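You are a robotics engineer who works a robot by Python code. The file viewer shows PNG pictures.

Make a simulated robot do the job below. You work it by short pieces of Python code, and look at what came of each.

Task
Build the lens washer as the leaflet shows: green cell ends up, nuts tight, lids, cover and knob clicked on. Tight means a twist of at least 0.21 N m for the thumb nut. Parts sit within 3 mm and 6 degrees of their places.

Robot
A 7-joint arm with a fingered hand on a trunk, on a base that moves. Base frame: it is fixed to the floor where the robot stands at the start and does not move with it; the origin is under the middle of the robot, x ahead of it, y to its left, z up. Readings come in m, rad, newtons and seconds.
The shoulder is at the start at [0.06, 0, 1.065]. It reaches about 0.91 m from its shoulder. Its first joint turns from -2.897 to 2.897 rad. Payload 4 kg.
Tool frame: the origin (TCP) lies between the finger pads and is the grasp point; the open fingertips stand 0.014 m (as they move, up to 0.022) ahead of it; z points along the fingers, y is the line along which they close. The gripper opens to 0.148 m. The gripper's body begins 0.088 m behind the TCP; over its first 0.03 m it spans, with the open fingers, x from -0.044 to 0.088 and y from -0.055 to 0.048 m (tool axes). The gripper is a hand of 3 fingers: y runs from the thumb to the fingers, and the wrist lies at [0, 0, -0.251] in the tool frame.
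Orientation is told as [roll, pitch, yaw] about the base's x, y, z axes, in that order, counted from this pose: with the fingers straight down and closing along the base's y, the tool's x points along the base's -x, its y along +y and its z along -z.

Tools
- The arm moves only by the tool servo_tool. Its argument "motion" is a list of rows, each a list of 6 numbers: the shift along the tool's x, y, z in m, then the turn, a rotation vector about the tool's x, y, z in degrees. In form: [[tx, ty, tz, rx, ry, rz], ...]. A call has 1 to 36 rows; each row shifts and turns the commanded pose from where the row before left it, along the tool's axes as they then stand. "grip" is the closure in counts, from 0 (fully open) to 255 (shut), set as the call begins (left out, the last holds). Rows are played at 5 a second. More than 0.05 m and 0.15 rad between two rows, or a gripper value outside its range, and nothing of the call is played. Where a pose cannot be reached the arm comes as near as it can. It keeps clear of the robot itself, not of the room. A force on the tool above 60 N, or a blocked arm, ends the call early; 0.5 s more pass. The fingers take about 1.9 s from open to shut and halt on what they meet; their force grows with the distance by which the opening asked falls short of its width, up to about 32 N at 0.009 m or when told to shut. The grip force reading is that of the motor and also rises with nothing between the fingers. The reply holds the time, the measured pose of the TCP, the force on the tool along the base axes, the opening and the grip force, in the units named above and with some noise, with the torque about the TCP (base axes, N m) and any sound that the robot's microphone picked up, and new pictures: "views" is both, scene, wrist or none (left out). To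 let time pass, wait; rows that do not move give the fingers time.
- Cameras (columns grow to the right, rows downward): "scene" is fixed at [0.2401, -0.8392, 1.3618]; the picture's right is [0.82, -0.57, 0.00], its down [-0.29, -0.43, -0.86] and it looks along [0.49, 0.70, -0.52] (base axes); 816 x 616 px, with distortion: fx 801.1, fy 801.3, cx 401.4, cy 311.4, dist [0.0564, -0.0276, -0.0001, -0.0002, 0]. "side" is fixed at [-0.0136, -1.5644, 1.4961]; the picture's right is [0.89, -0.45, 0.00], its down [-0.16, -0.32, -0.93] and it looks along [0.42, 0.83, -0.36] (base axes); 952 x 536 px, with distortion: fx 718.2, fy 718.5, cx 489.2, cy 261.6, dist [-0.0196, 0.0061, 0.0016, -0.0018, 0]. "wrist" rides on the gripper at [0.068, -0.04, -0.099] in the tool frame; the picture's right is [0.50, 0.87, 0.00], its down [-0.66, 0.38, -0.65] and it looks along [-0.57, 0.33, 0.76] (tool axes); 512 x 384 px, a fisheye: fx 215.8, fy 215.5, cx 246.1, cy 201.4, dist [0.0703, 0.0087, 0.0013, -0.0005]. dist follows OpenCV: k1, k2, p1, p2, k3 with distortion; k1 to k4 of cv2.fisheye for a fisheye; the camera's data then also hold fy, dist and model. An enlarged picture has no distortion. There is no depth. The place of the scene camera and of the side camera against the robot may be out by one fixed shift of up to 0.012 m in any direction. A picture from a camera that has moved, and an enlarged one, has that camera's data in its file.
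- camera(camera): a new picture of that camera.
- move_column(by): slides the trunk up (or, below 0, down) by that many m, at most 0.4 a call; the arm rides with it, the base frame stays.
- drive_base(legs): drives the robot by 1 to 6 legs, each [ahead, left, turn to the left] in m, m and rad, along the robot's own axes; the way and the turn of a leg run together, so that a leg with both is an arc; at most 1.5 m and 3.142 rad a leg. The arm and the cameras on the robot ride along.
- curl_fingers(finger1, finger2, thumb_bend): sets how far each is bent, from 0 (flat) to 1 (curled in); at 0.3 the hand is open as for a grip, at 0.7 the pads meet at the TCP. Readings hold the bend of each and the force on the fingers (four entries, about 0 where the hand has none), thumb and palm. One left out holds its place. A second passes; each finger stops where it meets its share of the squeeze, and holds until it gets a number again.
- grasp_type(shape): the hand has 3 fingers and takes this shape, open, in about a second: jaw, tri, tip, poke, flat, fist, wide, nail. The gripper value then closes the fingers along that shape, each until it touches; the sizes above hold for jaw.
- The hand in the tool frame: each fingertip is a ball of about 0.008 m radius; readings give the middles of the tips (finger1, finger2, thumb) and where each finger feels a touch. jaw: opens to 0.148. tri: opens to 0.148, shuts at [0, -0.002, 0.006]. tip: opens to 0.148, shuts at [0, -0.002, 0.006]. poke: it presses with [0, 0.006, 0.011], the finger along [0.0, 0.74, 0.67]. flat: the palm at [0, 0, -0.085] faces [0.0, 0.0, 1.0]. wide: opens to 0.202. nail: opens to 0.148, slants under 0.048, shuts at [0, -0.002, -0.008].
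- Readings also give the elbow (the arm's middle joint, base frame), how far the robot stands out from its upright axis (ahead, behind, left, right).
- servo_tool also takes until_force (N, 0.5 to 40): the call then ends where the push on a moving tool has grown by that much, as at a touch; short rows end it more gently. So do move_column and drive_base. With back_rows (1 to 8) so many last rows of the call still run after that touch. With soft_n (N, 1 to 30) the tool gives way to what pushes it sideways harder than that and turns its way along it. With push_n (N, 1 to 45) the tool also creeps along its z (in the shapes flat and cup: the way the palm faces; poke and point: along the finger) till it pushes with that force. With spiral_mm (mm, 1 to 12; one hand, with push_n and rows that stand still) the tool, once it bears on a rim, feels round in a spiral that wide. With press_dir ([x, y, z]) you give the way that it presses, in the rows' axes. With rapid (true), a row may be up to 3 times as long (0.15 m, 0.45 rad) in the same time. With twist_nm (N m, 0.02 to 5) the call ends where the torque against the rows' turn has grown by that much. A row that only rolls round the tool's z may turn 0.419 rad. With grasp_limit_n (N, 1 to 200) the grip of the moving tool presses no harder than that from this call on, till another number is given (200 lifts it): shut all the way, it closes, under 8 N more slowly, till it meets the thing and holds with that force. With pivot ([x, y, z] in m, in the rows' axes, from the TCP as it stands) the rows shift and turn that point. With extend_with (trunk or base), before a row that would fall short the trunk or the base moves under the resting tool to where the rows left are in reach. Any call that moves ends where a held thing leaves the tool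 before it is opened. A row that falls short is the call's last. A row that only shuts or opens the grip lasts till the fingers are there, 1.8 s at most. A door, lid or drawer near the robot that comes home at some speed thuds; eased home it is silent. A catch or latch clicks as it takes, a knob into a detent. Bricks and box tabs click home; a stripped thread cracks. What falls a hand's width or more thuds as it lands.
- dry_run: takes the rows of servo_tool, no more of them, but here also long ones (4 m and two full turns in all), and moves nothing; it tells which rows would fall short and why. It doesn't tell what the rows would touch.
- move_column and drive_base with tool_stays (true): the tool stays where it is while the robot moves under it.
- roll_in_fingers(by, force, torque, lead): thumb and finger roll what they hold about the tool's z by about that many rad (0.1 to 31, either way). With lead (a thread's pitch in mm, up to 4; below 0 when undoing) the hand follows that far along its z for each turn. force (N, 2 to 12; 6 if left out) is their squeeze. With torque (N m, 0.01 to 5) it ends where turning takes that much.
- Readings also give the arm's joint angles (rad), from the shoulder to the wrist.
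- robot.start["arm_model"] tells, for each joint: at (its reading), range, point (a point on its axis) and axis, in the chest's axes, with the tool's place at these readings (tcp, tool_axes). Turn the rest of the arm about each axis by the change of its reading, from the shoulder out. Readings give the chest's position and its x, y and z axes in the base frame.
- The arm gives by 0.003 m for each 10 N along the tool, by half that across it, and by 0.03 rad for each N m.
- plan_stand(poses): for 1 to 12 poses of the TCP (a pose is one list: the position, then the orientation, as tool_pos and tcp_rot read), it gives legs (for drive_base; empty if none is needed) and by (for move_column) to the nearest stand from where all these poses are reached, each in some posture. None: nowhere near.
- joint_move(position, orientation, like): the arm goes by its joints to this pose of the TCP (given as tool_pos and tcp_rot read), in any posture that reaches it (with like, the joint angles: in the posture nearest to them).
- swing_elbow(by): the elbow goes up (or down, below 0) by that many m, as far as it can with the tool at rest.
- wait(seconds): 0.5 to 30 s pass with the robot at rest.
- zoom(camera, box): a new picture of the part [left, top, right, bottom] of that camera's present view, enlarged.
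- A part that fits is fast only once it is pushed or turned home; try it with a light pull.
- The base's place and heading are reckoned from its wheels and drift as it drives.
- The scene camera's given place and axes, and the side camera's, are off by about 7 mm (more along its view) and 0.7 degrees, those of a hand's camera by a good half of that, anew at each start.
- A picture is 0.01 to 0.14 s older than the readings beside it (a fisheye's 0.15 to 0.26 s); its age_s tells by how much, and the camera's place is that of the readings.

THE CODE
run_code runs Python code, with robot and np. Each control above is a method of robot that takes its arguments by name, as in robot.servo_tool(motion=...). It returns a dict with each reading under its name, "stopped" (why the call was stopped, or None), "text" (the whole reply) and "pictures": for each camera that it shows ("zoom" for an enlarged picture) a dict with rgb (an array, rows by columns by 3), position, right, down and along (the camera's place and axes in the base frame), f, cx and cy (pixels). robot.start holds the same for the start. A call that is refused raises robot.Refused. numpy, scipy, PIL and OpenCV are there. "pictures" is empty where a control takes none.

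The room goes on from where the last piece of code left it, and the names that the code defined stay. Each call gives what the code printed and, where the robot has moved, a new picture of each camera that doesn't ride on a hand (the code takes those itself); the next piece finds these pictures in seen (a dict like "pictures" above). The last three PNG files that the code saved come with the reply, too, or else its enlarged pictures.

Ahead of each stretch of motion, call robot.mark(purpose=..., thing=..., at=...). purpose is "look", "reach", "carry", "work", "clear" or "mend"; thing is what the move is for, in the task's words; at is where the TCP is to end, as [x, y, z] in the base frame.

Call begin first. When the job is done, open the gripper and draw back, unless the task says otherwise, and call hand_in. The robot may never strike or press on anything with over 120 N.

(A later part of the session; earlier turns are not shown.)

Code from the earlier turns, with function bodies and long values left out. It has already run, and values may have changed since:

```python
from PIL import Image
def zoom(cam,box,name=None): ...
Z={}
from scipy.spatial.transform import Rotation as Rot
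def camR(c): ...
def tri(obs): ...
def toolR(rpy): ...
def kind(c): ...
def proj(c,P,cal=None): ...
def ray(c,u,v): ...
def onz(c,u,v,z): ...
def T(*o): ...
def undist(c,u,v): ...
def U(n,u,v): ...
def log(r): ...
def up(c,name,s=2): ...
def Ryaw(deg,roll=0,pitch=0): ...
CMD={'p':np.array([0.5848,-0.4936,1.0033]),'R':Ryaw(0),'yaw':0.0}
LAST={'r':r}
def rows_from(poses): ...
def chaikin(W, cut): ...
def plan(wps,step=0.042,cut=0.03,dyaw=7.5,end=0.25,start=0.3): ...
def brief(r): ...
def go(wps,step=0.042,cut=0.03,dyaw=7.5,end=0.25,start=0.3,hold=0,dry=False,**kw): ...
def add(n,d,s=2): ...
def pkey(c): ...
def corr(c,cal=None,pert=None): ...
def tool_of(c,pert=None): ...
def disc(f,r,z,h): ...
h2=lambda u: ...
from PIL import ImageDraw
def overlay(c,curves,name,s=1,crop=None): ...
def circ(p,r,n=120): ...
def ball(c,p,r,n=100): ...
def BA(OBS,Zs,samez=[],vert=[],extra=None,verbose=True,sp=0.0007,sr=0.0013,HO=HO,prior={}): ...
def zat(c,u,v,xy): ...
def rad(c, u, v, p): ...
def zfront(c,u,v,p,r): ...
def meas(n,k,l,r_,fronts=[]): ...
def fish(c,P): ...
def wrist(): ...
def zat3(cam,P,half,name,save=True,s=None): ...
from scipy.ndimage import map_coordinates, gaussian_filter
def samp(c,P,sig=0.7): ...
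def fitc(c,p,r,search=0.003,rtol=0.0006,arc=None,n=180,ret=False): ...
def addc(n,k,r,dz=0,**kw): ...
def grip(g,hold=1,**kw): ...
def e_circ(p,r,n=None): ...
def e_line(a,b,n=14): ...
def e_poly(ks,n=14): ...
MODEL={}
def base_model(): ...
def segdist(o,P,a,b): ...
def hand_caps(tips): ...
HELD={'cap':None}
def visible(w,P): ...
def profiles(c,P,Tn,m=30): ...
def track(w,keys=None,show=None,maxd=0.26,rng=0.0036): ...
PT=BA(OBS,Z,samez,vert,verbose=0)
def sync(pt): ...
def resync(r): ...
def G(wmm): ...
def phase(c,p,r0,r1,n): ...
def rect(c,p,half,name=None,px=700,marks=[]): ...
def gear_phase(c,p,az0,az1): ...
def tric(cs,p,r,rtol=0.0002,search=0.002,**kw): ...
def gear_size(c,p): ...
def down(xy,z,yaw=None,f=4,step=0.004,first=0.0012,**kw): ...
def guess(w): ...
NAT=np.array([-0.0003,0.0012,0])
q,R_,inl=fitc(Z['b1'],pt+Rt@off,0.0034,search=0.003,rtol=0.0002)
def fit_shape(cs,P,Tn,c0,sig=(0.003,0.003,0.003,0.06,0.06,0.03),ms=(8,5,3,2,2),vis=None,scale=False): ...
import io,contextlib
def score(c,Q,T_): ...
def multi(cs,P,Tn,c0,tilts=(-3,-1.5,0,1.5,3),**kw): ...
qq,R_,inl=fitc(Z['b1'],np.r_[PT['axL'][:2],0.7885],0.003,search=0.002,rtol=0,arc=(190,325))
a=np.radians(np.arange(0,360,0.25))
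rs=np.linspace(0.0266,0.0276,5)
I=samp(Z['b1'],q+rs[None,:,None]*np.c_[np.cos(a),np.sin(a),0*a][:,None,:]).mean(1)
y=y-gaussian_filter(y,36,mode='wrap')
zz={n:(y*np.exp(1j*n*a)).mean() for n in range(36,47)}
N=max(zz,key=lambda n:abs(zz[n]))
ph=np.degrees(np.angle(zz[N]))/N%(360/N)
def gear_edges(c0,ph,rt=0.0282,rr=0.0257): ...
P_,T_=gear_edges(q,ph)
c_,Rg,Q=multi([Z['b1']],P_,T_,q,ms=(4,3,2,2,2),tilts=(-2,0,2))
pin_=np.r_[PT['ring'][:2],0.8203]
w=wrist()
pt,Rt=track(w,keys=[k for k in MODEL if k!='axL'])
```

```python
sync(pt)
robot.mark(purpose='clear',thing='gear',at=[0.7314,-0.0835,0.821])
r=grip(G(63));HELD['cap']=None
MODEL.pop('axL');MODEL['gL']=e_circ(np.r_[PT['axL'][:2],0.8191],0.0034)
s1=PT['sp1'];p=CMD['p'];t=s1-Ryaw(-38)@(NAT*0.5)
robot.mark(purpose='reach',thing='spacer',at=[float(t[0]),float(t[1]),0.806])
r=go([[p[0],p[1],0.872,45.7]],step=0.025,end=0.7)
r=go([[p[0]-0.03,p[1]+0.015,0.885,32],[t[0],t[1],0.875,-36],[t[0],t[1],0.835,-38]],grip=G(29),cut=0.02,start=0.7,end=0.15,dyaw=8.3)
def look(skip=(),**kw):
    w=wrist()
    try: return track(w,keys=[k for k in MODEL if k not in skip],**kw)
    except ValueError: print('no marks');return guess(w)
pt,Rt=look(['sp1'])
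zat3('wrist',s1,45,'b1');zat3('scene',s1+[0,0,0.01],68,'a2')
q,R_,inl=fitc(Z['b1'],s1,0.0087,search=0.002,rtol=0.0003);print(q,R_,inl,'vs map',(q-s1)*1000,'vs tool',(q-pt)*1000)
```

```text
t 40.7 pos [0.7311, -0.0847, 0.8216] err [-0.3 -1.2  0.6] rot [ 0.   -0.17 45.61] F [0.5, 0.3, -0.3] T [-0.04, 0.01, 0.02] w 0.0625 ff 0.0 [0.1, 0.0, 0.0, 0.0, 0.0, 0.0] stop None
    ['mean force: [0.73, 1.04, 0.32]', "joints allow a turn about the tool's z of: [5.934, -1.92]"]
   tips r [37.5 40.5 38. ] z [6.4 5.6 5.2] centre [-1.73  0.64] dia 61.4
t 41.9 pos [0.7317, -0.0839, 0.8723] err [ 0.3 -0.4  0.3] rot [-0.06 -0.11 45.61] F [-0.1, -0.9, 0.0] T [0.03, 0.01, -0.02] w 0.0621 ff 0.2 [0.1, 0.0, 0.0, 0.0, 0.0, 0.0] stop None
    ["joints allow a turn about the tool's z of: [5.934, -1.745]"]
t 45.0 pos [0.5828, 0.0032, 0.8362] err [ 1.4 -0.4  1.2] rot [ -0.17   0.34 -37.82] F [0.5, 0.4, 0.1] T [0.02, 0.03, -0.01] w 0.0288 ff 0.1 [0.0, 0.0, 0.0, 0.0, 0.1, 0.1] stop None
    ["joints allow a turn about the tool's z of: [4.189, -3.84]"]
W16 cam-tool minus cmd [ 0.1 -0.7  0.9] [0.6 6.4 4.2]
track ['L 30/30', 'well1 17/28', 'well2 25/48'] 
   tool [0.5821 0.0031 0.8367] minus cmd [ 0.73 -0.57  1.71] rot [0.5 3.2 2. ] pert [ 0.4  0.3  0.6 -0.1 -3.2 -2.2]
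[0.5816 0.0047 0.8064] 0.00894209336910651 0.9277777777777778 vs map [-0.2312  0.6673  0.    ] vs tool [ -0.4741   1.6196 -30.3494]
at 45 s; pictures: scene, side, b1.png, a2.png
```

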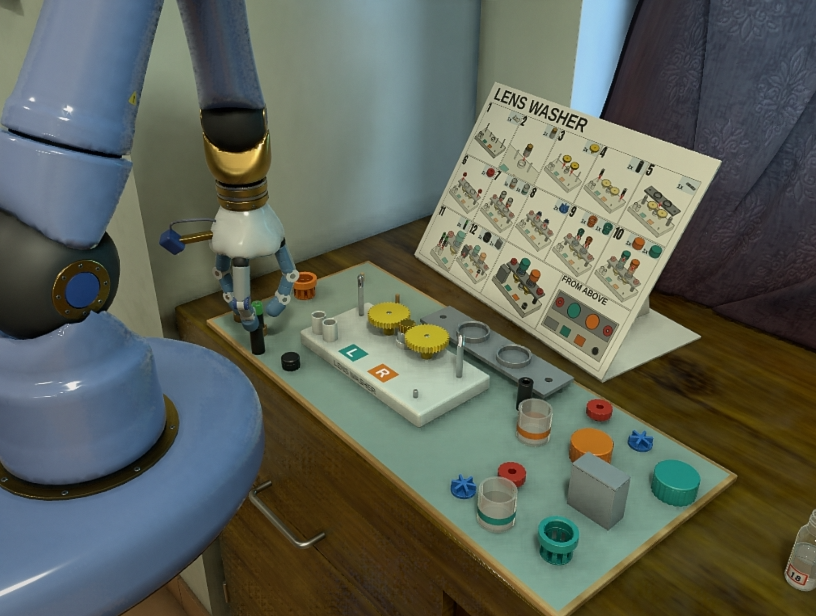

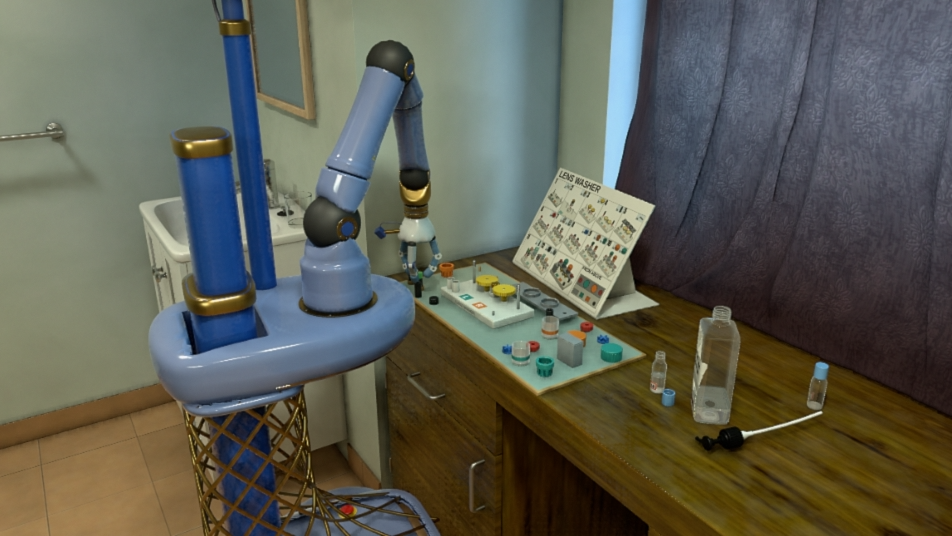

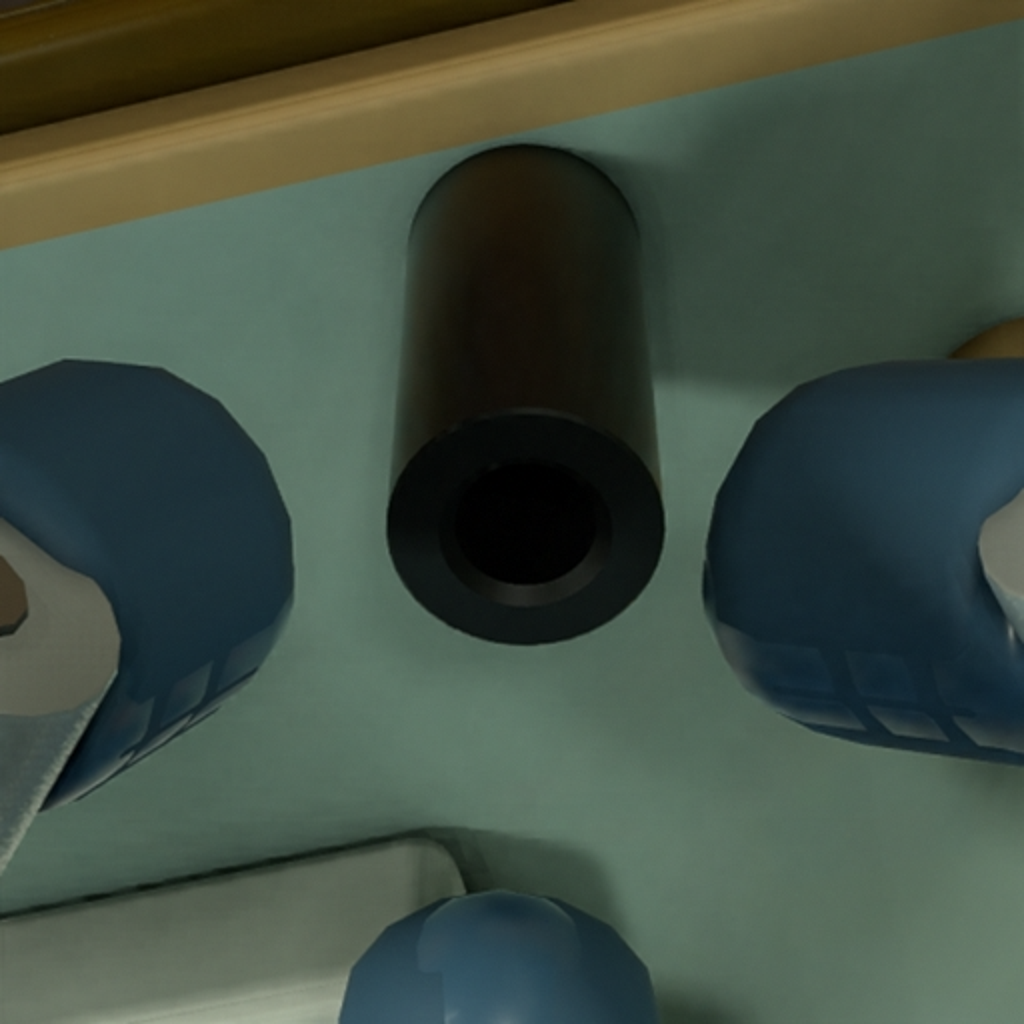

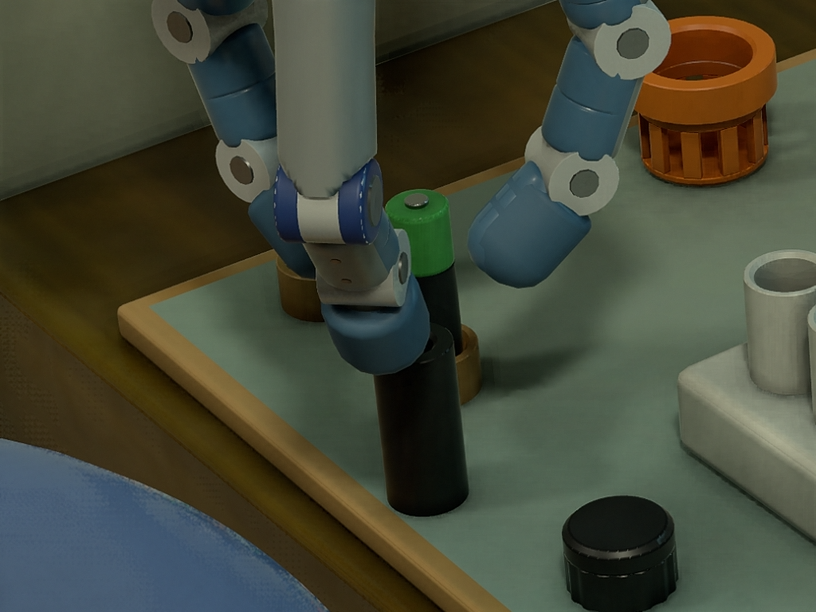

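```python
NAT=np.array([-0.0001,0.0007,0])
def pick(q,z,yaw=None,f=12,mid=0.012):
    yaw=CMD['yaw'] if yaw is None else yaw;t=q-Ryaw(yaw)@NAT
    go([[t[0],t[1],max(CMD['p'][2]-mid,z+0.004),yaw],[t[0],t[1],z,yaw]],step=0.015,cut=0.006,end=0.2)
    return grip(255,grasp_limit_n=f)
sync(pt);r=pick(q,0.8055)
pt,Rt=look(['sp1']);zat3('wrist',s1,45,'b1');zat3('scene',s1+[0,0,-0.01],68,'a2')
```

```text
t 46.4 pos [0.5809, 0.0045, 0.8053] err [-0.2  0.3 -0.2] rot [ -0.17   0.34 -37.7 ] F [0.1, 0.6, -0.1] T [0.0, 0.01, 0.02] w 0.0288 ff 0.0 [0.0, 0.0, 0.0, 0.1, 0.1, 0.0] stop None
    ["joints allow a turn about the tool's z of: [4.189, -3.84]"]
t 47.8 pos [0.5809, 0.0045, 0.8053] err [-0.2  0.3 -0.2] rot [ -0.17   0.34 -37.7 ] F [0.2, 0.0, 0.4] T [0.0, 0.02, 0.01] w 0.0124 ff 10.1 [10.6, 11.1, 0.1, 0.0, 10.6, 0.1] stop None
    ['mean force: [-0.13, -0.13, -0.1]', 'touch: [[0.0073, 0.0044, 0.0057], [-0.0079, 0.0042, 0.0057], [-0.0003, -0.0081, 0.0056]]', "joints allow a turn about the tool's z of: [4.189, -3.84]"]
   tips r [13.9 13.8 12.5] z [5.9 5.6 6.1] centre [0.05 0.88] dia 10.8
W17 cam-tool minus cmd [-0.8  0.6 -1.9] [0.6 7.2 5.7]
track ['L 15/15', 'well1 16/34', 'well2 27/48'] 
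   tool [0.5809 0.0044 0.8042] minus cmd [-0.22  0.17 -1.31] rot [0.3 3.6 2.7] pert [ 0.3 -0.2  0.3 -0.3 -3.6 -2.9]
at 48 s; pictures: scene, side, b1.png, a2.png
```

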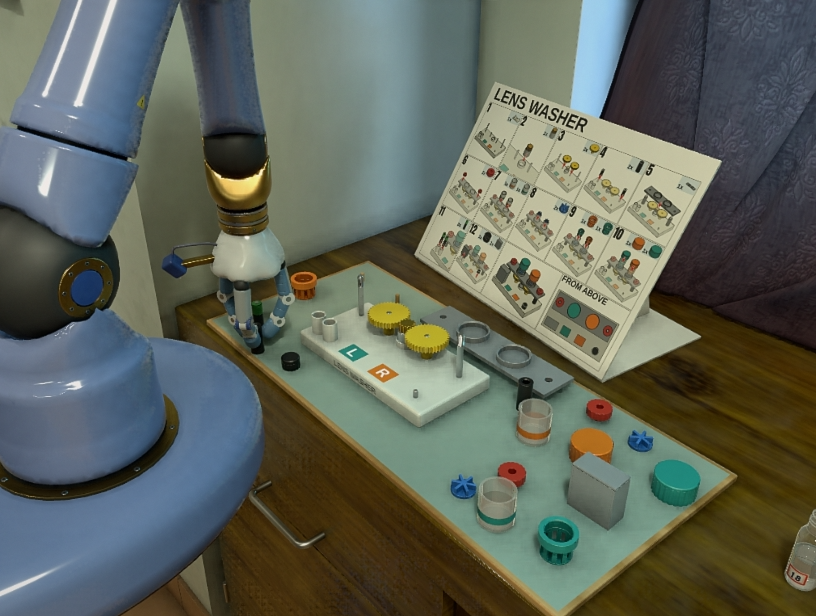

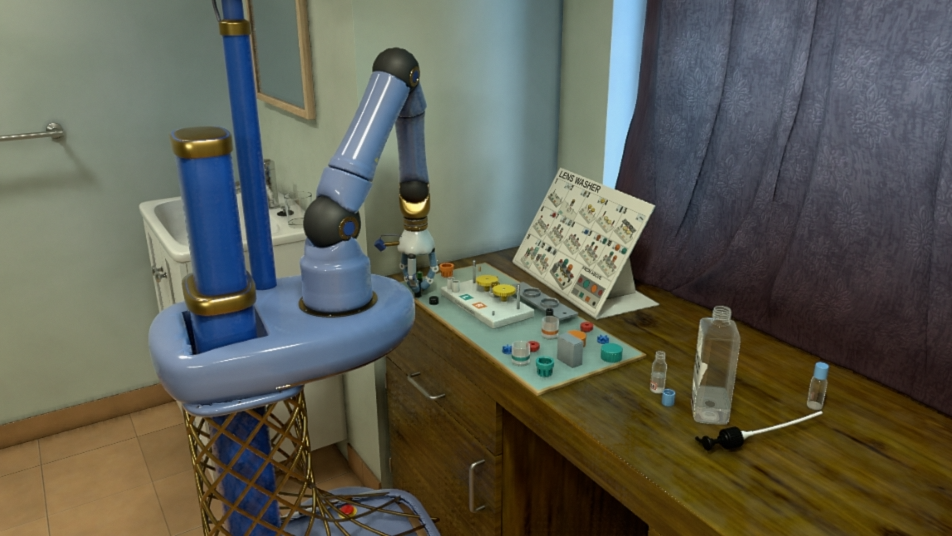

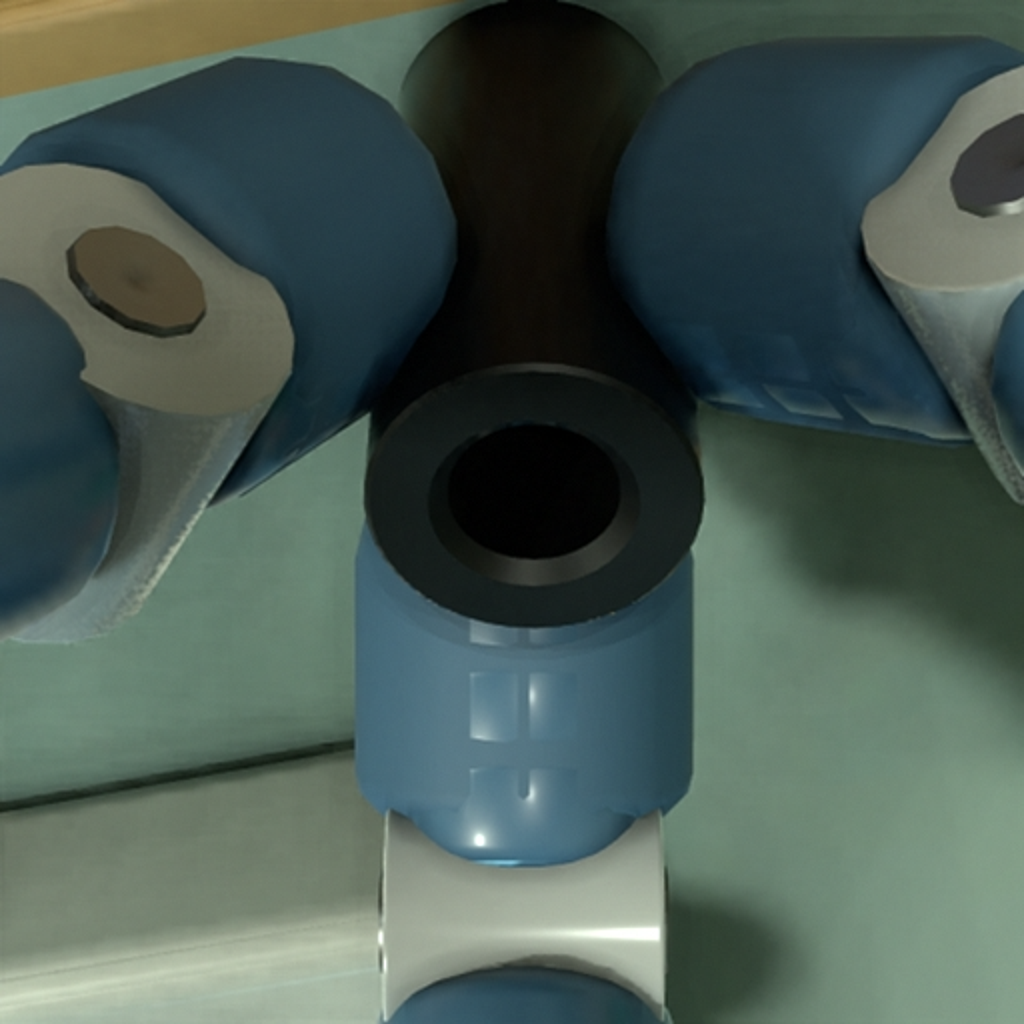

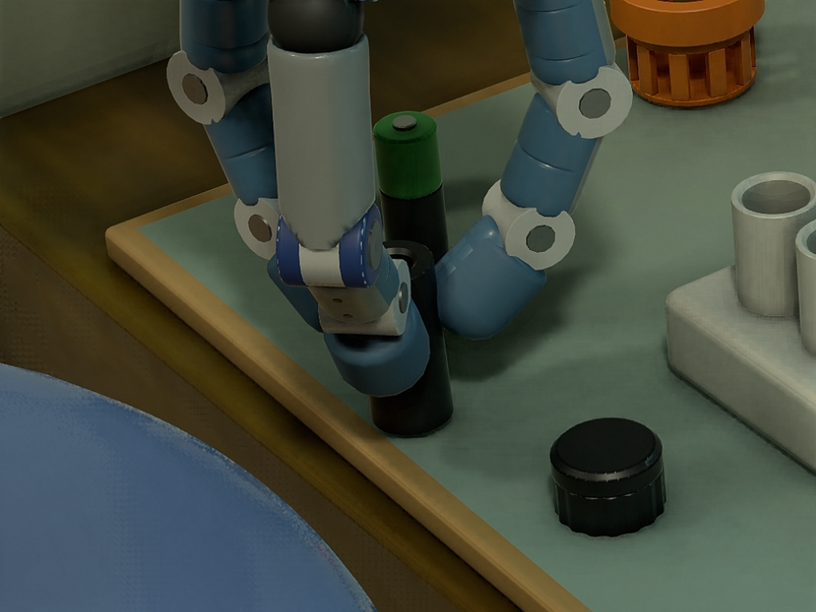

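```python
def vis_hand(c,P,pt,Rt,extra=()):
    o,_=corr(c);ok=np.ones(len(P),bool)
    for a,b_,rr in hand_caps(LAST['r']['fingertips']): ok&=segdist(o,P,pt+Rt@a,pt+Rt@b_)>rr+0.0003
    for a,b_,rr in extra: ok&=segdist(o,P,np.array(a),np.array(b_))>rr
    uv=proj(c,P);H_,W_=c['rgb'].shape[:2];return ok&(uv[:,0]>4)&(uv[:,1]>4)&(uv[:,0]<W_-4)&(uv[:,1]<H_-4)
def rev_edges(c,top,circles,sils):
    o,_=corr(c);d=(o-top)[:2];dist=np.linalg.norm(d);d/=dist;Ps,Ts=[],[]
    for dz,rr,which in circles:
        P,Tn=e_circ(top+[0,0,dz],rr,int(np.clip(rr*7000,24,110)));cs=((P-top)[:,:2]@d)/rr-rr/dist
        ok={'all':cs>-9,'near':cs>0.1,'far':cs<-0.1}[which];Ps.append(P[ok]);Ts.append(Tn[ok])
    for z0,z1,rr in sils:
        ca=rr/dist;sa=np.sqrt(1-ca*ca)
        for s in(1,-1):
            e=np.r_[ca*d+s*sa*np.array([-d[1],d[0]]),0]*rr;P,Tn=e_line(top+e+[0,0,z0],top+e+[0,0,z1],max(6,int(abs(z1-z0)*900)));Ps.append(P);Ts.append(Tn)
    return np.vstack(Ps),np.vstack(Ts)
def fit_rev(cs,top,spec,pt,Rt,show=None,sig=(0.002,0.002,0.0007,0.03,0.03,1e-6),ms=(12,8,5,3,2),extra=(),pivot=None):
    top=np.array(top,float);Ps,Ts=[],[]
    for c in cs:
        P,Tn=rev_edges(c,top,*spec);ok=vis_hand(c,P,pt,Rt,extra);Ps.append(P[ok]);Ts.append(Tn[ok])
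    idx=np.concatenate([np.full(len(P),i) for i,P in enumerate(Ps)]);vis=[idx==i for i in range(len(cs))]
    c_,Rg,Q=fit_shape(cs,np.vstack(Ps),np.vstack(Ts),top,sig=sig,ms=ms,vis=vis)
    if show:
        ims=[]
        for i,c in enumerate(cs):
            uv=proj(c,Q[vis[i]]);lo=uv.min(0)-30;hi=uv.max(0)+30;cen=(lo+hi)/2;h=(hi-lo).max()/2;box=[int(v) for v in(cen[0]-h,cen[1]-h,cen[0]-h+2*h,cen[1]-h+2*h)]
            im=Image.fromarray((255*(c['rgb']/255.)**0.7).astype(np.uint8)).crop(box);s=500/im.width;im=im.resize((500,500),Image.BICUBIC);d=ImageDraw.Draw(im)
            for u,v in (uv-box[:2]+.5)*s-.5: d.ellipse([u-.8,v-.8,u+.8,v+.8],fill=(255,0,0))
            ims.append(np.array(im))
        Image.fromarray(np.hstack(ims)).save(show)
    return c_,Rg
_track=track
def track(w,**kw):
    pc,Rc=w['cmd'];w['cmd']=(pc,Rot.from_rotvec(0.9*Rot.from_matrix(toolR(LAST['r']['tcp_rot'])@Rc.T).as_rotvec()).as_matrix()@Rc)
    try: return _track(w,**kw)
    finally: w['cmd']=(pc,Rc)
SPACER=([(0,0.0087,'near'),(-0.0003,0.009,'far'),(0,0.0056,'all'),(-0.0396,0.009,'near')],[(-0.001,-0.039,0.009)])
zat3('wrist',s1-[0,0,0.015],50,'b1',save=False)
c_,Rg=fit_rev([Z['b1'],Z['a2']],np.r_[pt[:2]+(Rt@NAT)[:2],s1[2]],SPACER,pt,Rt);off=Rt.T@(c_-pt);print('in tool',off*1000)
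MODEL.pop('sp1');sync(pt)
tgt=PT['postL']-Ryaw(-38)@(off*[1,1,0])
robot.mark(purpose='carry',thing='spacer',at=[float(tgt[0]),float(tgt[1]),0.827])
p=CMD['p'];zh=0.8501+0.0035+0.040+off[2]
r=go([[p[0],p[1],0.912,-38],[tgt[0],tgt[1],0.912,-38],[tgt[0],tgt[1],zh,-38]],step=0.035,cut=0.04,end=0.12)
HELD['cap']=(np.array([0,0,0.0]),np.array([0,0,0.035]),0.010)
pt,Rt=look(['postL'])
zat3('wrist',pt-[0,0,0.025],55,'b1');zat3('scene',PT['postL']+[0,0,0.012],68,'a2')
c_,Rg=fit_rev([Z['b1'],Z['a2']],pt+Rt@off,SPACER,pt,Rt,show='o1.png');print('top',(c_-PT['postL'])*1000,'bottom',(c_+Rg@[0,0,-0.04]-PT['postL'])*1000)
```

```text
shape: shift [-0.71  0.16  0.87] rot deg [-0.18 -1.23 -0.  ] scale -0.0000 inl 0.74
in tool [ 0.5718  0.3848 -3.04  ]
t 50.2 pos [0.7274, -0.0258, 0.8919] err [ 1.1 -1.9  1.3] rot [ -0.11   0.11 -37.99] F [-0.3, 0.2, -0.3] T [0.0, 0.04, 0.0] w 0.0131 ff 8.3 [7.7, 8.2, 0.0, 0.1, 7.9, 0.1] stop None
    ['touch: [[0.0081, 0.0047, 0.0055], [-0.0081, 0.0042, 0.0066], [0.0001, -0.008, 0.0058]]', "joints allow a turn about the tool's z of: [4.363, -3.316]"]
W18 cam-tool minus cmd [ 0.  -0.8  0.1] [-1.1  2.5 -1.5]
track ['R 51/56', 'L 56/56', 'well1 27/48', 'well2 39/48', 'gR 8/15', 'gL 5/17'] 
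   tool [ 0.7276 -0.0252  0.892 ] minus cmd [ 1.28 -1.36  1.48] rot [-1.2 -0.3 -0.2] pert [ 1.2 -0.6  1.4 -0.4 -0.3  1.6]
   shape: shift [ 0.71 -0.06 -0.13] rot deg [-0.65  0.7   0.  ] scale 0.0000 inl 0.69
top [ 1.9961 -1.4149 44.8169] bottom [ 1.5102 -1.8699  4.8224]
at 50 s; pictures: scene, side, b1.png, a2.png, o1.png
```

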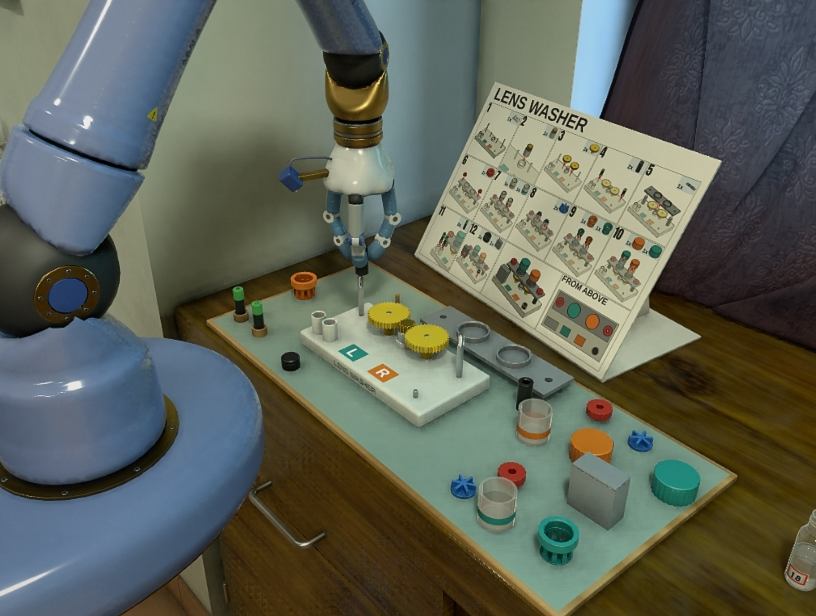

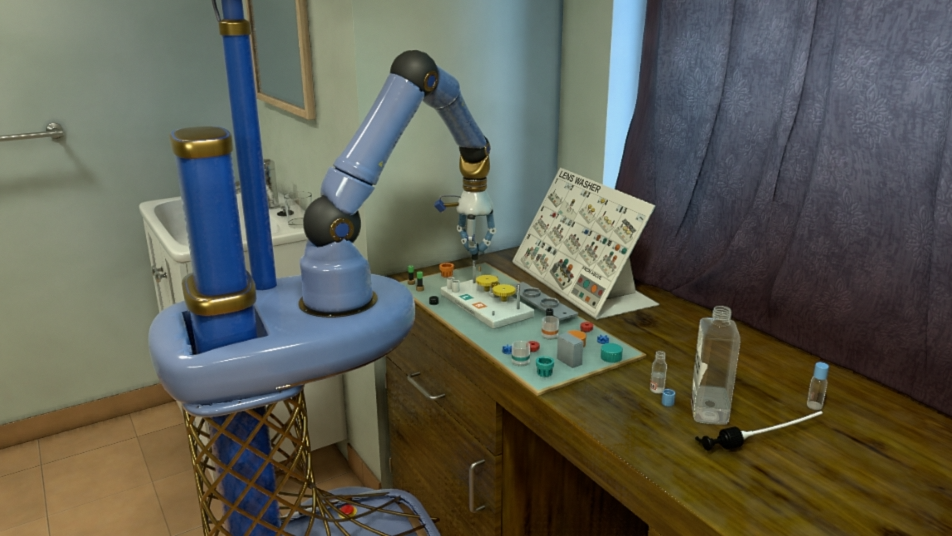

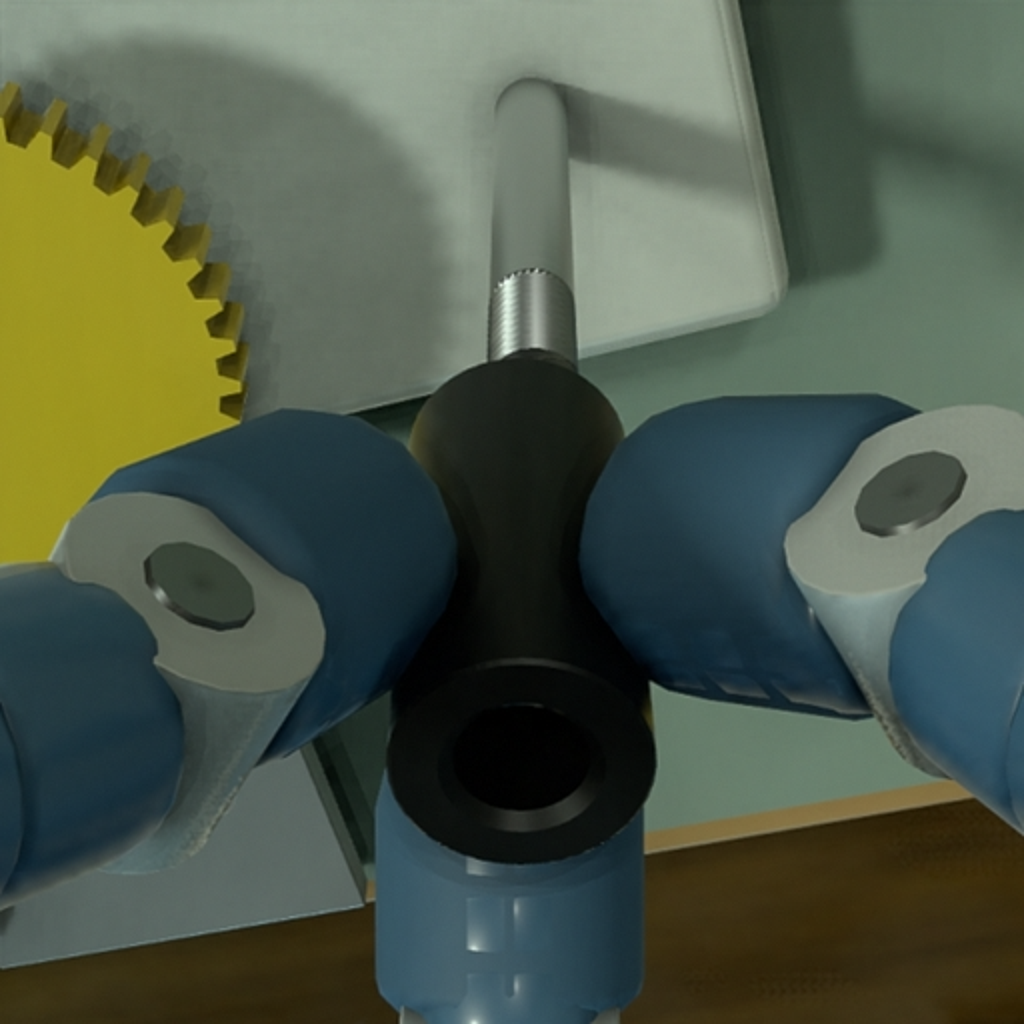

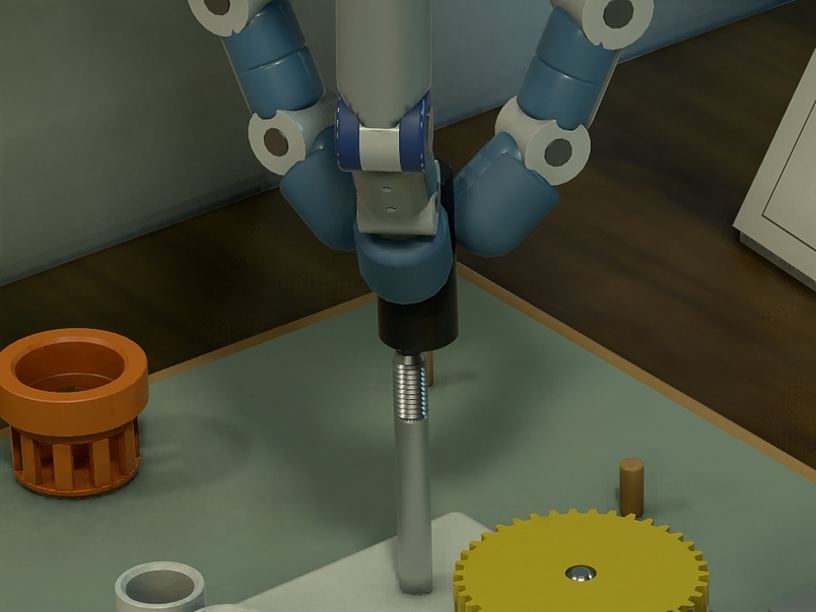

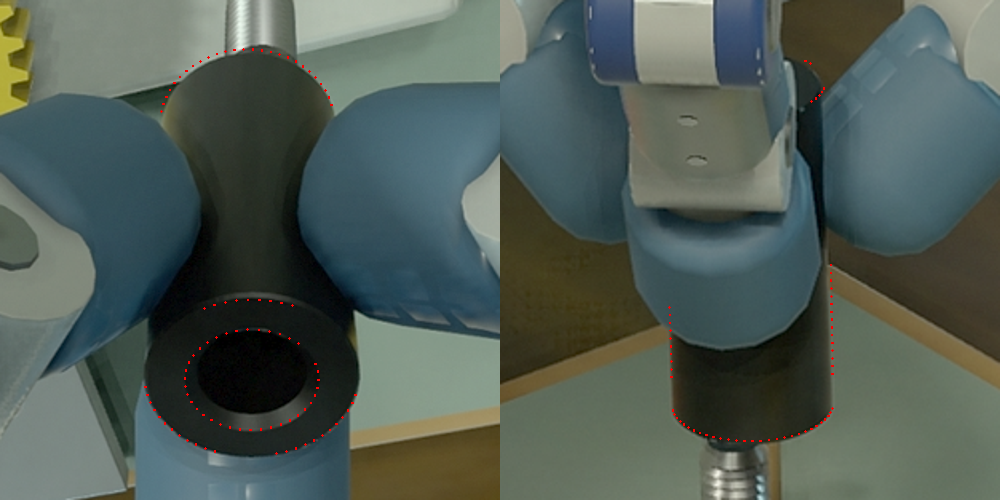

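```python
sync(pt)
r=down(pt[:2]+[-0.00145,0.0016],0.8245,first=0.002,step=0.005)
pt,Rt=look(['postL']);zat3('scene',PT['postL']+[0,0,-0.02],68,'a2')
```

```text
t 53.7 pos [0.7255, -0.0221, 0.8245] err [-0.7  1.5  0. ] rot [  0.    -0.06 -38.16] F [1.8, -1.9, 1.4] T [-0.01, -0.01, -0.05] w 0.0132 ff 12.0 [10.2, 12.1, 0.0, 0.1, 11.5, 0.0] stop None
    ['touch: [[0.0081, 0.004, 0.0048], [-0.008, 0.0034, 0.0061], [-0.0001, -0.0091, 0.0048]]', "joints allow a turn about the tool's z of: [4.363, -3.491]"]
W19 cam-tool minus cmd [-2.1  0.4  0.1] [ 0.3  0.3 -3.5]
track ['R 50/56', 'L 55/56', 'well1 30/48', 'well2 38/48', 'postR 16/16', 'holeL 7/23', 'pin 10/16', 'gR 8/17'] 
   tool [ 0.725  -0.0237  0.8243] minus cmd [-1.13 -0.1  -0.23] rot [0.5 0.2 0.6] pert [ 0.9 -0.6 -0.4 -0.3 -0.8  1.6]
at 54 s; pictures: scene, side, a2.png
```

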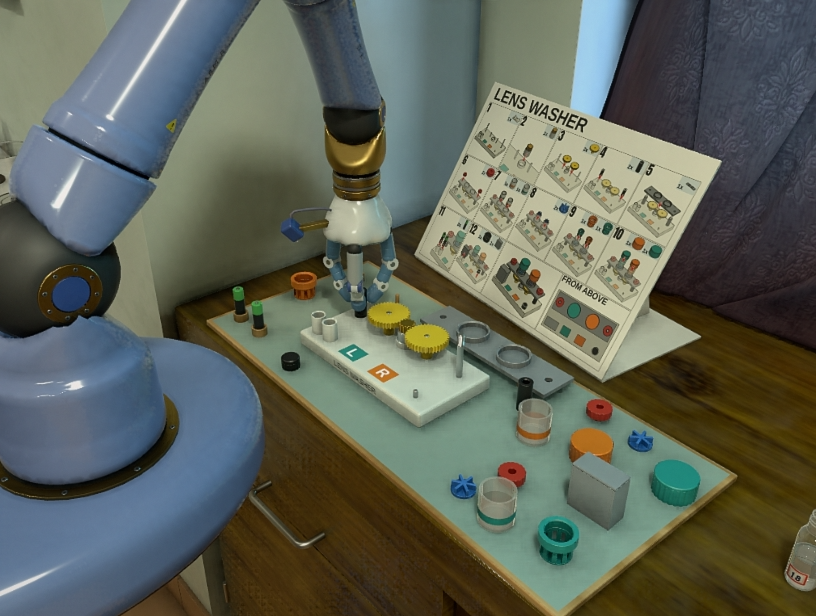

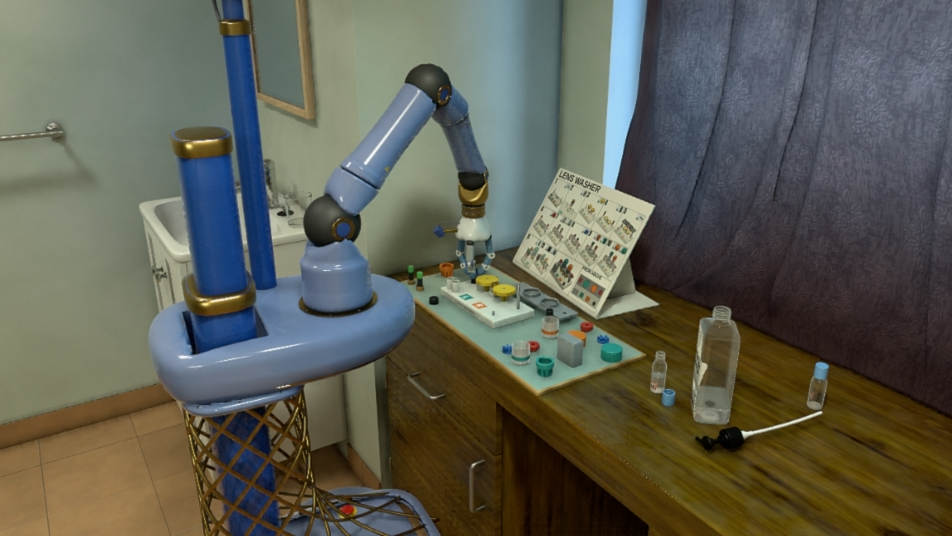

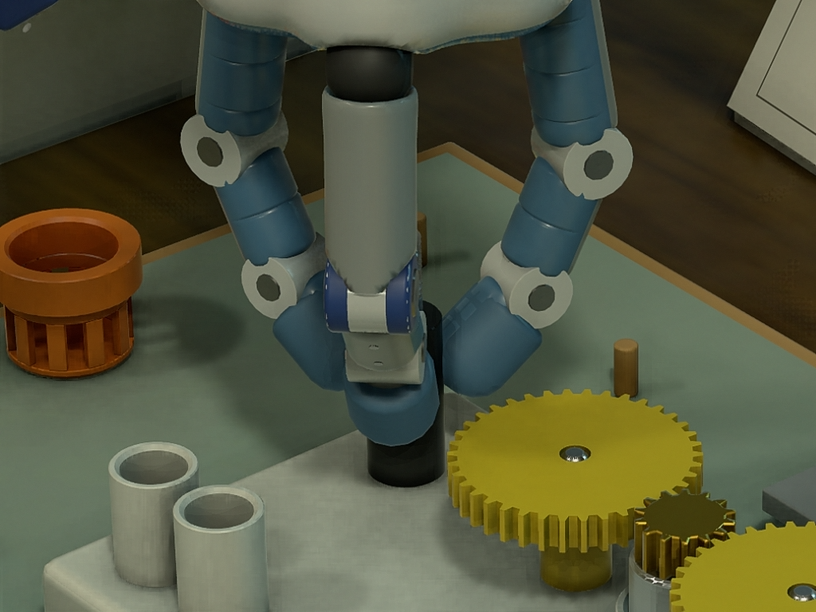

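```python
def T2(*o):
    p,r=tri([(Z[n],(h2(u) if kind(Z[n])=='wrist' and n[0] in 'xyk' else u),(h2(v) if kind(Z[n])=='wrist' and n[0] in 'xyk' else v)) for n,u,v in o]);return p,[float(x) for x in r]
for k,o,rr,ims in [('cupO',[('p6',215,262),('x3',125,389)],0.0198,['p6','x3','y4']),('cupT',[('p7',348,269),('x1',641,477)],0.0198,['p7','x1']),
   ('baskT',[('p9',293,366),('x1',187,344)],0.019,['p9','x1']),('lidO',[('p6',552,455),('x2',714,574)],0.0228,['p6','x2','y4']),('lidT',[('p8',611,336),('x2',216,525)],0.0228,['p8','x2']),
   ('rgL',[('p5',292,160),('x3',508,673)],0.0235,['p5','x3','k1']),('rgR',[('p5',481,272),('x3',306,614)],0.0235,['p5','x3','k1'])]:
    p,res=T2(*o);print(k,p,res)
    ims=[n for n in ims if 0<proj(Z[n],p)[0]<Z[n]['rgb'].shape[1] and 0<proj(Z[n],p)[1]<Z[n]['rgb'].shape[0]]
    PT[k]=tric([Z[n] for n in ims],p,rr,rtol=0.0012,search=0.0015)
cv=[T2(('p8',152,218),('x2',660,473)),T2(('p8',371,349),('x2',361,388)),T2(('p8',293,418),('x2',403,265)),T2(('p8',69,285),('x2',714,356))];print(cv)
print('cover foot',T2(('p9',341,202),('x2',725,158)),T2(('p9',587,361),('x2',444,70)))
dk=[T2(('p5',185,48),('x3',642,754)),T2(('p5',47,111),('x3',754,665)),T2(('p5',617,462),('x3',125,474)),T2(('p5',759,381),('x3',35,581))];print(dk)
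print('deck underside',zat(Z['p5'],617,480,dk[2][0]))
meas('p6','cupO',(104,340),(311,340),[(195,490),(215,448),(215,411)])
meas('p6','lidO',(415,500),(674,500),[]);meas('p8','lidT',(480,380),(724,400),[(610,502)])
```

```text
cupO [ 0.7662 -0.3304  0.8059] [0.1, 0.1]
   fit [0.18 0.07 0.  ] r 19.05 inl 0.88
   fit [0.4  0.28 0.  ] r 19.08 inl 0.49
   fit [ 0.34 -0.13  0.  ] r 18.97 inl 0.47
   tri [ 0.7664 -0.3303  0.8061] [0.1, 0.1, 0.1]
cupT [ 0.6478 -0.4062  0.8063] [0.1, 0.1]
   fit [-0.05 -0.07  0.  ] r 18.99 inl 0.87
   fit [0.55 0.47 0.  ] r 19.01 inl 0.78
   tri [ 0.6491 -0.4049  0.8046] [0.1, 0.1]
baskT [ 0.6673 -0.4717  0.7957] [0.0, 0.0]
   fit [0.12 0.11 0.  ] r 18.98 inl 0.99
   fit [0.58 0.22 0.  ] r 19.00 inl 0.77
   tri [ 0.668  -0.4713  0.7952] [0.2, 0.2]
lidO [ 0.7922 -0.3936  0.7909] [0.4, 0.4]
   fit [-0.07 -0.32  0.  ] r 22.67 inl 0.78
   fit [0.35 0.14 0.  ] r 22.53 inl 0.73
   fit [0.48 1.79 0.  ] r 21.93 inl 0.51
   tri [ 0.7936 -0.3928  0.7896] [0.1, 0.1, 0.0]
lidT [ 0.8279 -0.4785  0.7895] [0.2, 0.2]
   fit [0.34 0.24 0.  ] r 22.71 inl 0.75
   fit [0.54 0.37 0.  ] r 22.64 inl 0.68
   tri [ 0.8285 -0.4781  0.7893] [0.1, 0.1]
rgL [ 0.8441 -0.1227  0.774 ] [0.6, 0.6]
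   fit [1.22 0.98 0.  ] r 23.37 inl 0.61
   fit [0.77 1.71 0.  ] r 24.08 inl 0.35
   fit [ 1.39 -0.98  0.  ] r 23.81 inl 0.31
   tri [ 0.8426 -0.1247  0.7769] [0.3, 0.5, 0.5]
rgR [ 0.8245 -0.2269  0.8   ] [0.4, 0.4]
   fit [1.   0.79 0.  ] r 22.33 inl 0.67
   fit [1.09 1.23 0.  ] r 22.09 inl 0.62
   fit [-0.16  1.21  0.  ] r 24.30 inl 0.30
   tri [ 0.8253 -0.2258  0.7997] [0.4, 0.4, 0.6]
[(array([ 0.7494, -0.4256,  0.8202]), [0.0, 0.0]), (array([ 0.7567, -0.4749,  0.8202]), [0.1, 0.1]), (array([ 0.7319, -0.4787,  0.8189]), [0.1, 0.1]), (array([ 0.7243, -0.4291,  0.8183]), [0.3, 0.3])]
cover foot (array([ 0.7237, -0.4291,  0.7655]), [0.1, 0.1]) (array([ 0.7312, -0.4789,  0.766 ]), [0.2, 0.2])
[(array([ 0.837 , -0.0786,  0.7936]), [0.4, 0.4]), (array([ 0.7922, -0.0705,  0.783 ]), [0.0, 0.0]), (array([ 0.8117, -0.2969,  0.7856]), [0.3, 0.3]), (array([ 0.8658, -0.2925,  0.7862]), [0.4, 0.4])]
deck underside 0.7796172124356333
cupO dia 38.2 off -0.1 top 0.8061 ['0.7667', '0.7771', '0.7859']
lidO dia 45.4 off 0.3 top 0.7896 []
lidT dia 45.3 off -0.4 top 0.7893 ['0.7662']
at 54 s; pictures: none, as the robot has not moved
```

```python
CMD['p']=np.array([0.7252,-0.0228,0.8243])
robot.mark(purpose='clear',thing='spacer',at=[0.7252,-0.0228,0.8243])
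r=grip(G(28));HELD['cap']=None
s2=PT['sp2'];p=CMD['p'];t=s2-Ryaw(-88)@NAT
robot.mark(purpose='reach',thing='spacer',at=[float(t[0]),float(t[1]),0.806])
r=go([[p[0],p[1],0.895,-38],[t[0],t[1],0.895,-88],[t[0],t[1],0.835,-88]],cut=0.025,end=0.12,dyaw=8.3)
pt,Rt=look(['sp2'])
zat3('wrist',s2-[0,0,0.015],50,'b1',save=False);zat3('scene',s2,68,'a2')
c_,Rg=fit_rev([Z['b1']],s2,SPACER,pt,Rt,sig=(0.002,0.002,1e-4,1e-4,1e-4,1e-6),show='o1.png');print((c_-s2)*1000,(c_-pt)*1000)
```

```text
t 54.8 pos [0.724, -0.0234, 0.8233] err [-1.2 -0.6 -1. ] rot [  0.06   0.11 -37.99] F [-0.3, 0.0, -0.3] T [0.04, 0.03, -0.03] w 0.0286 ff 0.1 [0.1, 0.0, 0.0, 0.0, 0.1, 0.0] stop None
    ['mean force: [1.25, -0.84, 1.01]', "joints allow a turn about the tool's z of: [4.363, -3.491]"]
   tips r [22.4 21.  21.9] z [6.6 5.4 6.1] centre [ 0.86 -0.13] dia 27.5
t 57.6 pos [0.7899, -0.2858, 0.8342] err [-1.1 -0.1 -0.8] rot [ -0.06   0.17 -88.06] F [-0.5, 0.4, -0.7] T [0.0, 0.01, -0.03] w 0.0283 ff 0.0 [0.0, 0.0, 0.0, 0.0, 0.1, 0.1] stop None
    ["joints allow a turn about the tool's z of: [4.014, -3.665]"]
W20 cam-tool minus cmd [-1.7  0.3 -2.1] [ 4.5 -1.8  1. ]
track ['postR 11/16'] 
   tool [ 0.7896 -0.2864  0.8329] minus cmd [-1.35 -0.66 -2.12] rot [ 0.8 -1.5  1. ] pert [ 0.5 -0.9 -0.  -1.   1.3 -1. ]
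   shape: shift [ 0.61 -0.43  0.01] rot deg [ 0. -0.  0.] scale 0.0000 inl 0.70
[ 0.6103 -0.4282  0.0083] [  2.661    0.1572 -26.4567]
at 58 s; pictures: scene, side, a2.png, o1.png
```

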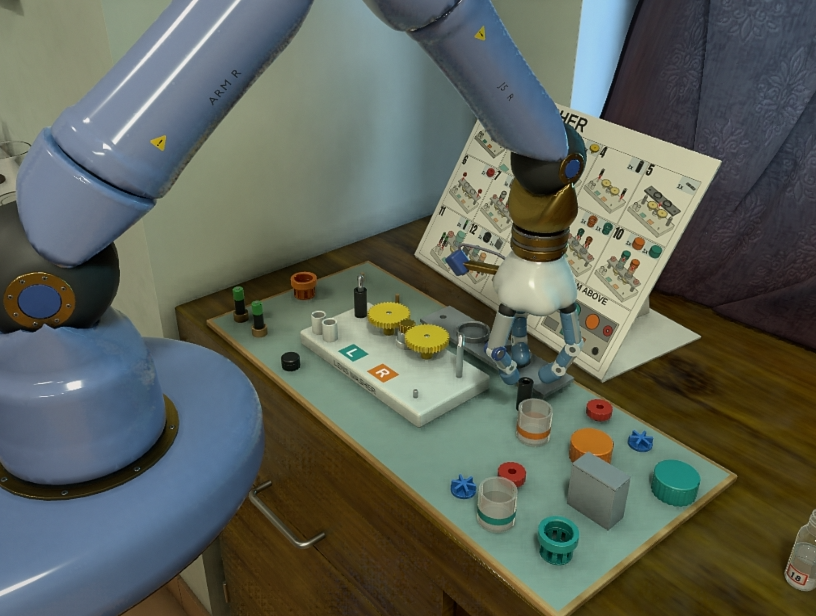

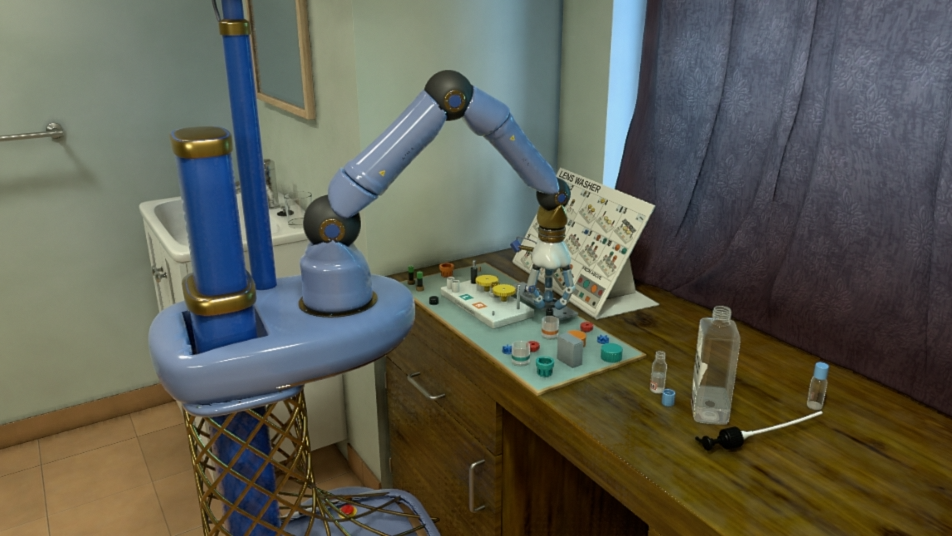

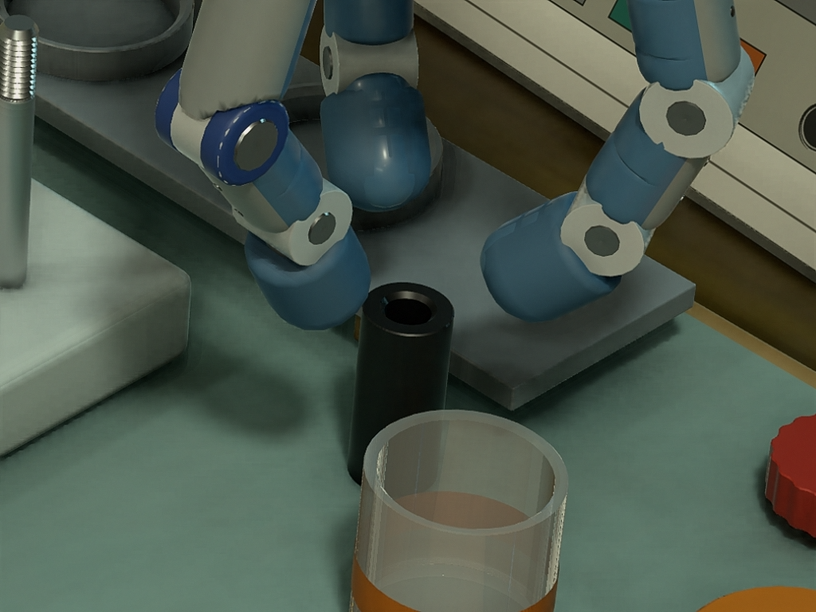

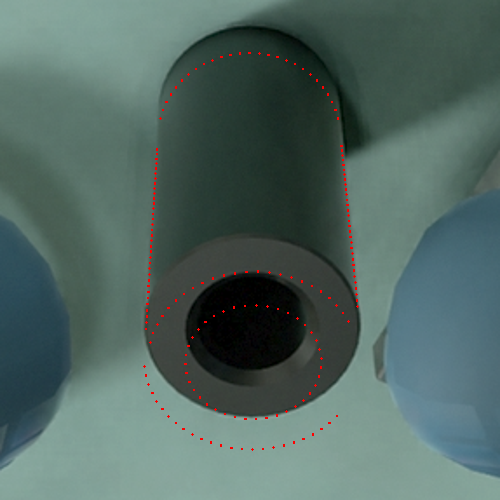

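```python
def coarse(cs,top,spec,pt,Rt,rng=0.006,extra=()):
    g=np.arange(-rng,rng+1e-9,0.0002);C=np.stack(np.meshgrid(g,g,indexing='ij'),-1).reshape(-1,2);sc=np.zeros(len(C))
    for c in cs:
        P,Tn=rev_edges(c,top,*spec);ok=vis_hand(c,P,pt,Rt,extra);P,Tn=P[ok],Tn[ok]
        if not len(P): continue
        uv=proj(c,P);t=proj(c,P+Tn*1e-4)-uv;t/=np.linalg.norm(t,axis=1)[:,None];nrm=np.c_[-t[:,1],t[:,0]]
        Jx=(proj(c,P+[1e-4,0,0])-uv)/1e-4;Jy=(proj(c,P+[0,1e-4,0])-uv)/1e-4
        I=gaussian_filter(np.sqrt(c['rgb'].astype(float)),(1.2,1.2,0));gy,gx=np.gradient(I,axis=(0,1))
        for i in range(len(P)):
            X=uv[i]+np.outer(C[:,0],Jx[i])+np.outer(C[:,1],Jy[i]);xi=np.clip(np.round(X[:,0]).astype(int),0,I.shape[1]-1);yi=np.clip(np.round(X[:,1]).astype(int),0,I.shape[0]-1)
            sc+=np.sqrt(np.linalg.norm(gx[yi,xi]*nrm[i,0]+gy[yi,xi]*nrm[i,1],axis=1))
    return np.array(top)+np.r_[C[sc.argmax()],0]
def find(cs,top,spec,pt,Rt,show='o1.png',rng=0.006,sig=(0.002,0.002,1e-4,1e-4,1e-4,1e-6),**kw):
    t0=coarse(cs,np.array(top,float),spec,pt,Rt,rng,kw.get('extra',()));c_,Rg=fit_rev(cs,t0,spec,pt,Rt,sig=sig,show=show,ms=(5,3,2,2),**kw)
    print('   found',c_,'vs start',np.round((c_-top)*1000,2),'vs tool',np.round((c_-pt)*1000,2));return c_,Rg
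c_,Rg=find([Z['b1']],s2,SPACER,pt,Rt)
```

```text
shape: shift [ 0.34 -0.03 -0.04] rot deg [-0. -0. -0.] scale -0.0000 inl 0.49
   found [ 0.7908 -0.2836  0.8064] vs start [-0.86  2.17 -0.04] vs tool [  1.19   2.75 -26.51]
at 58 s; pictures: o1.png
```

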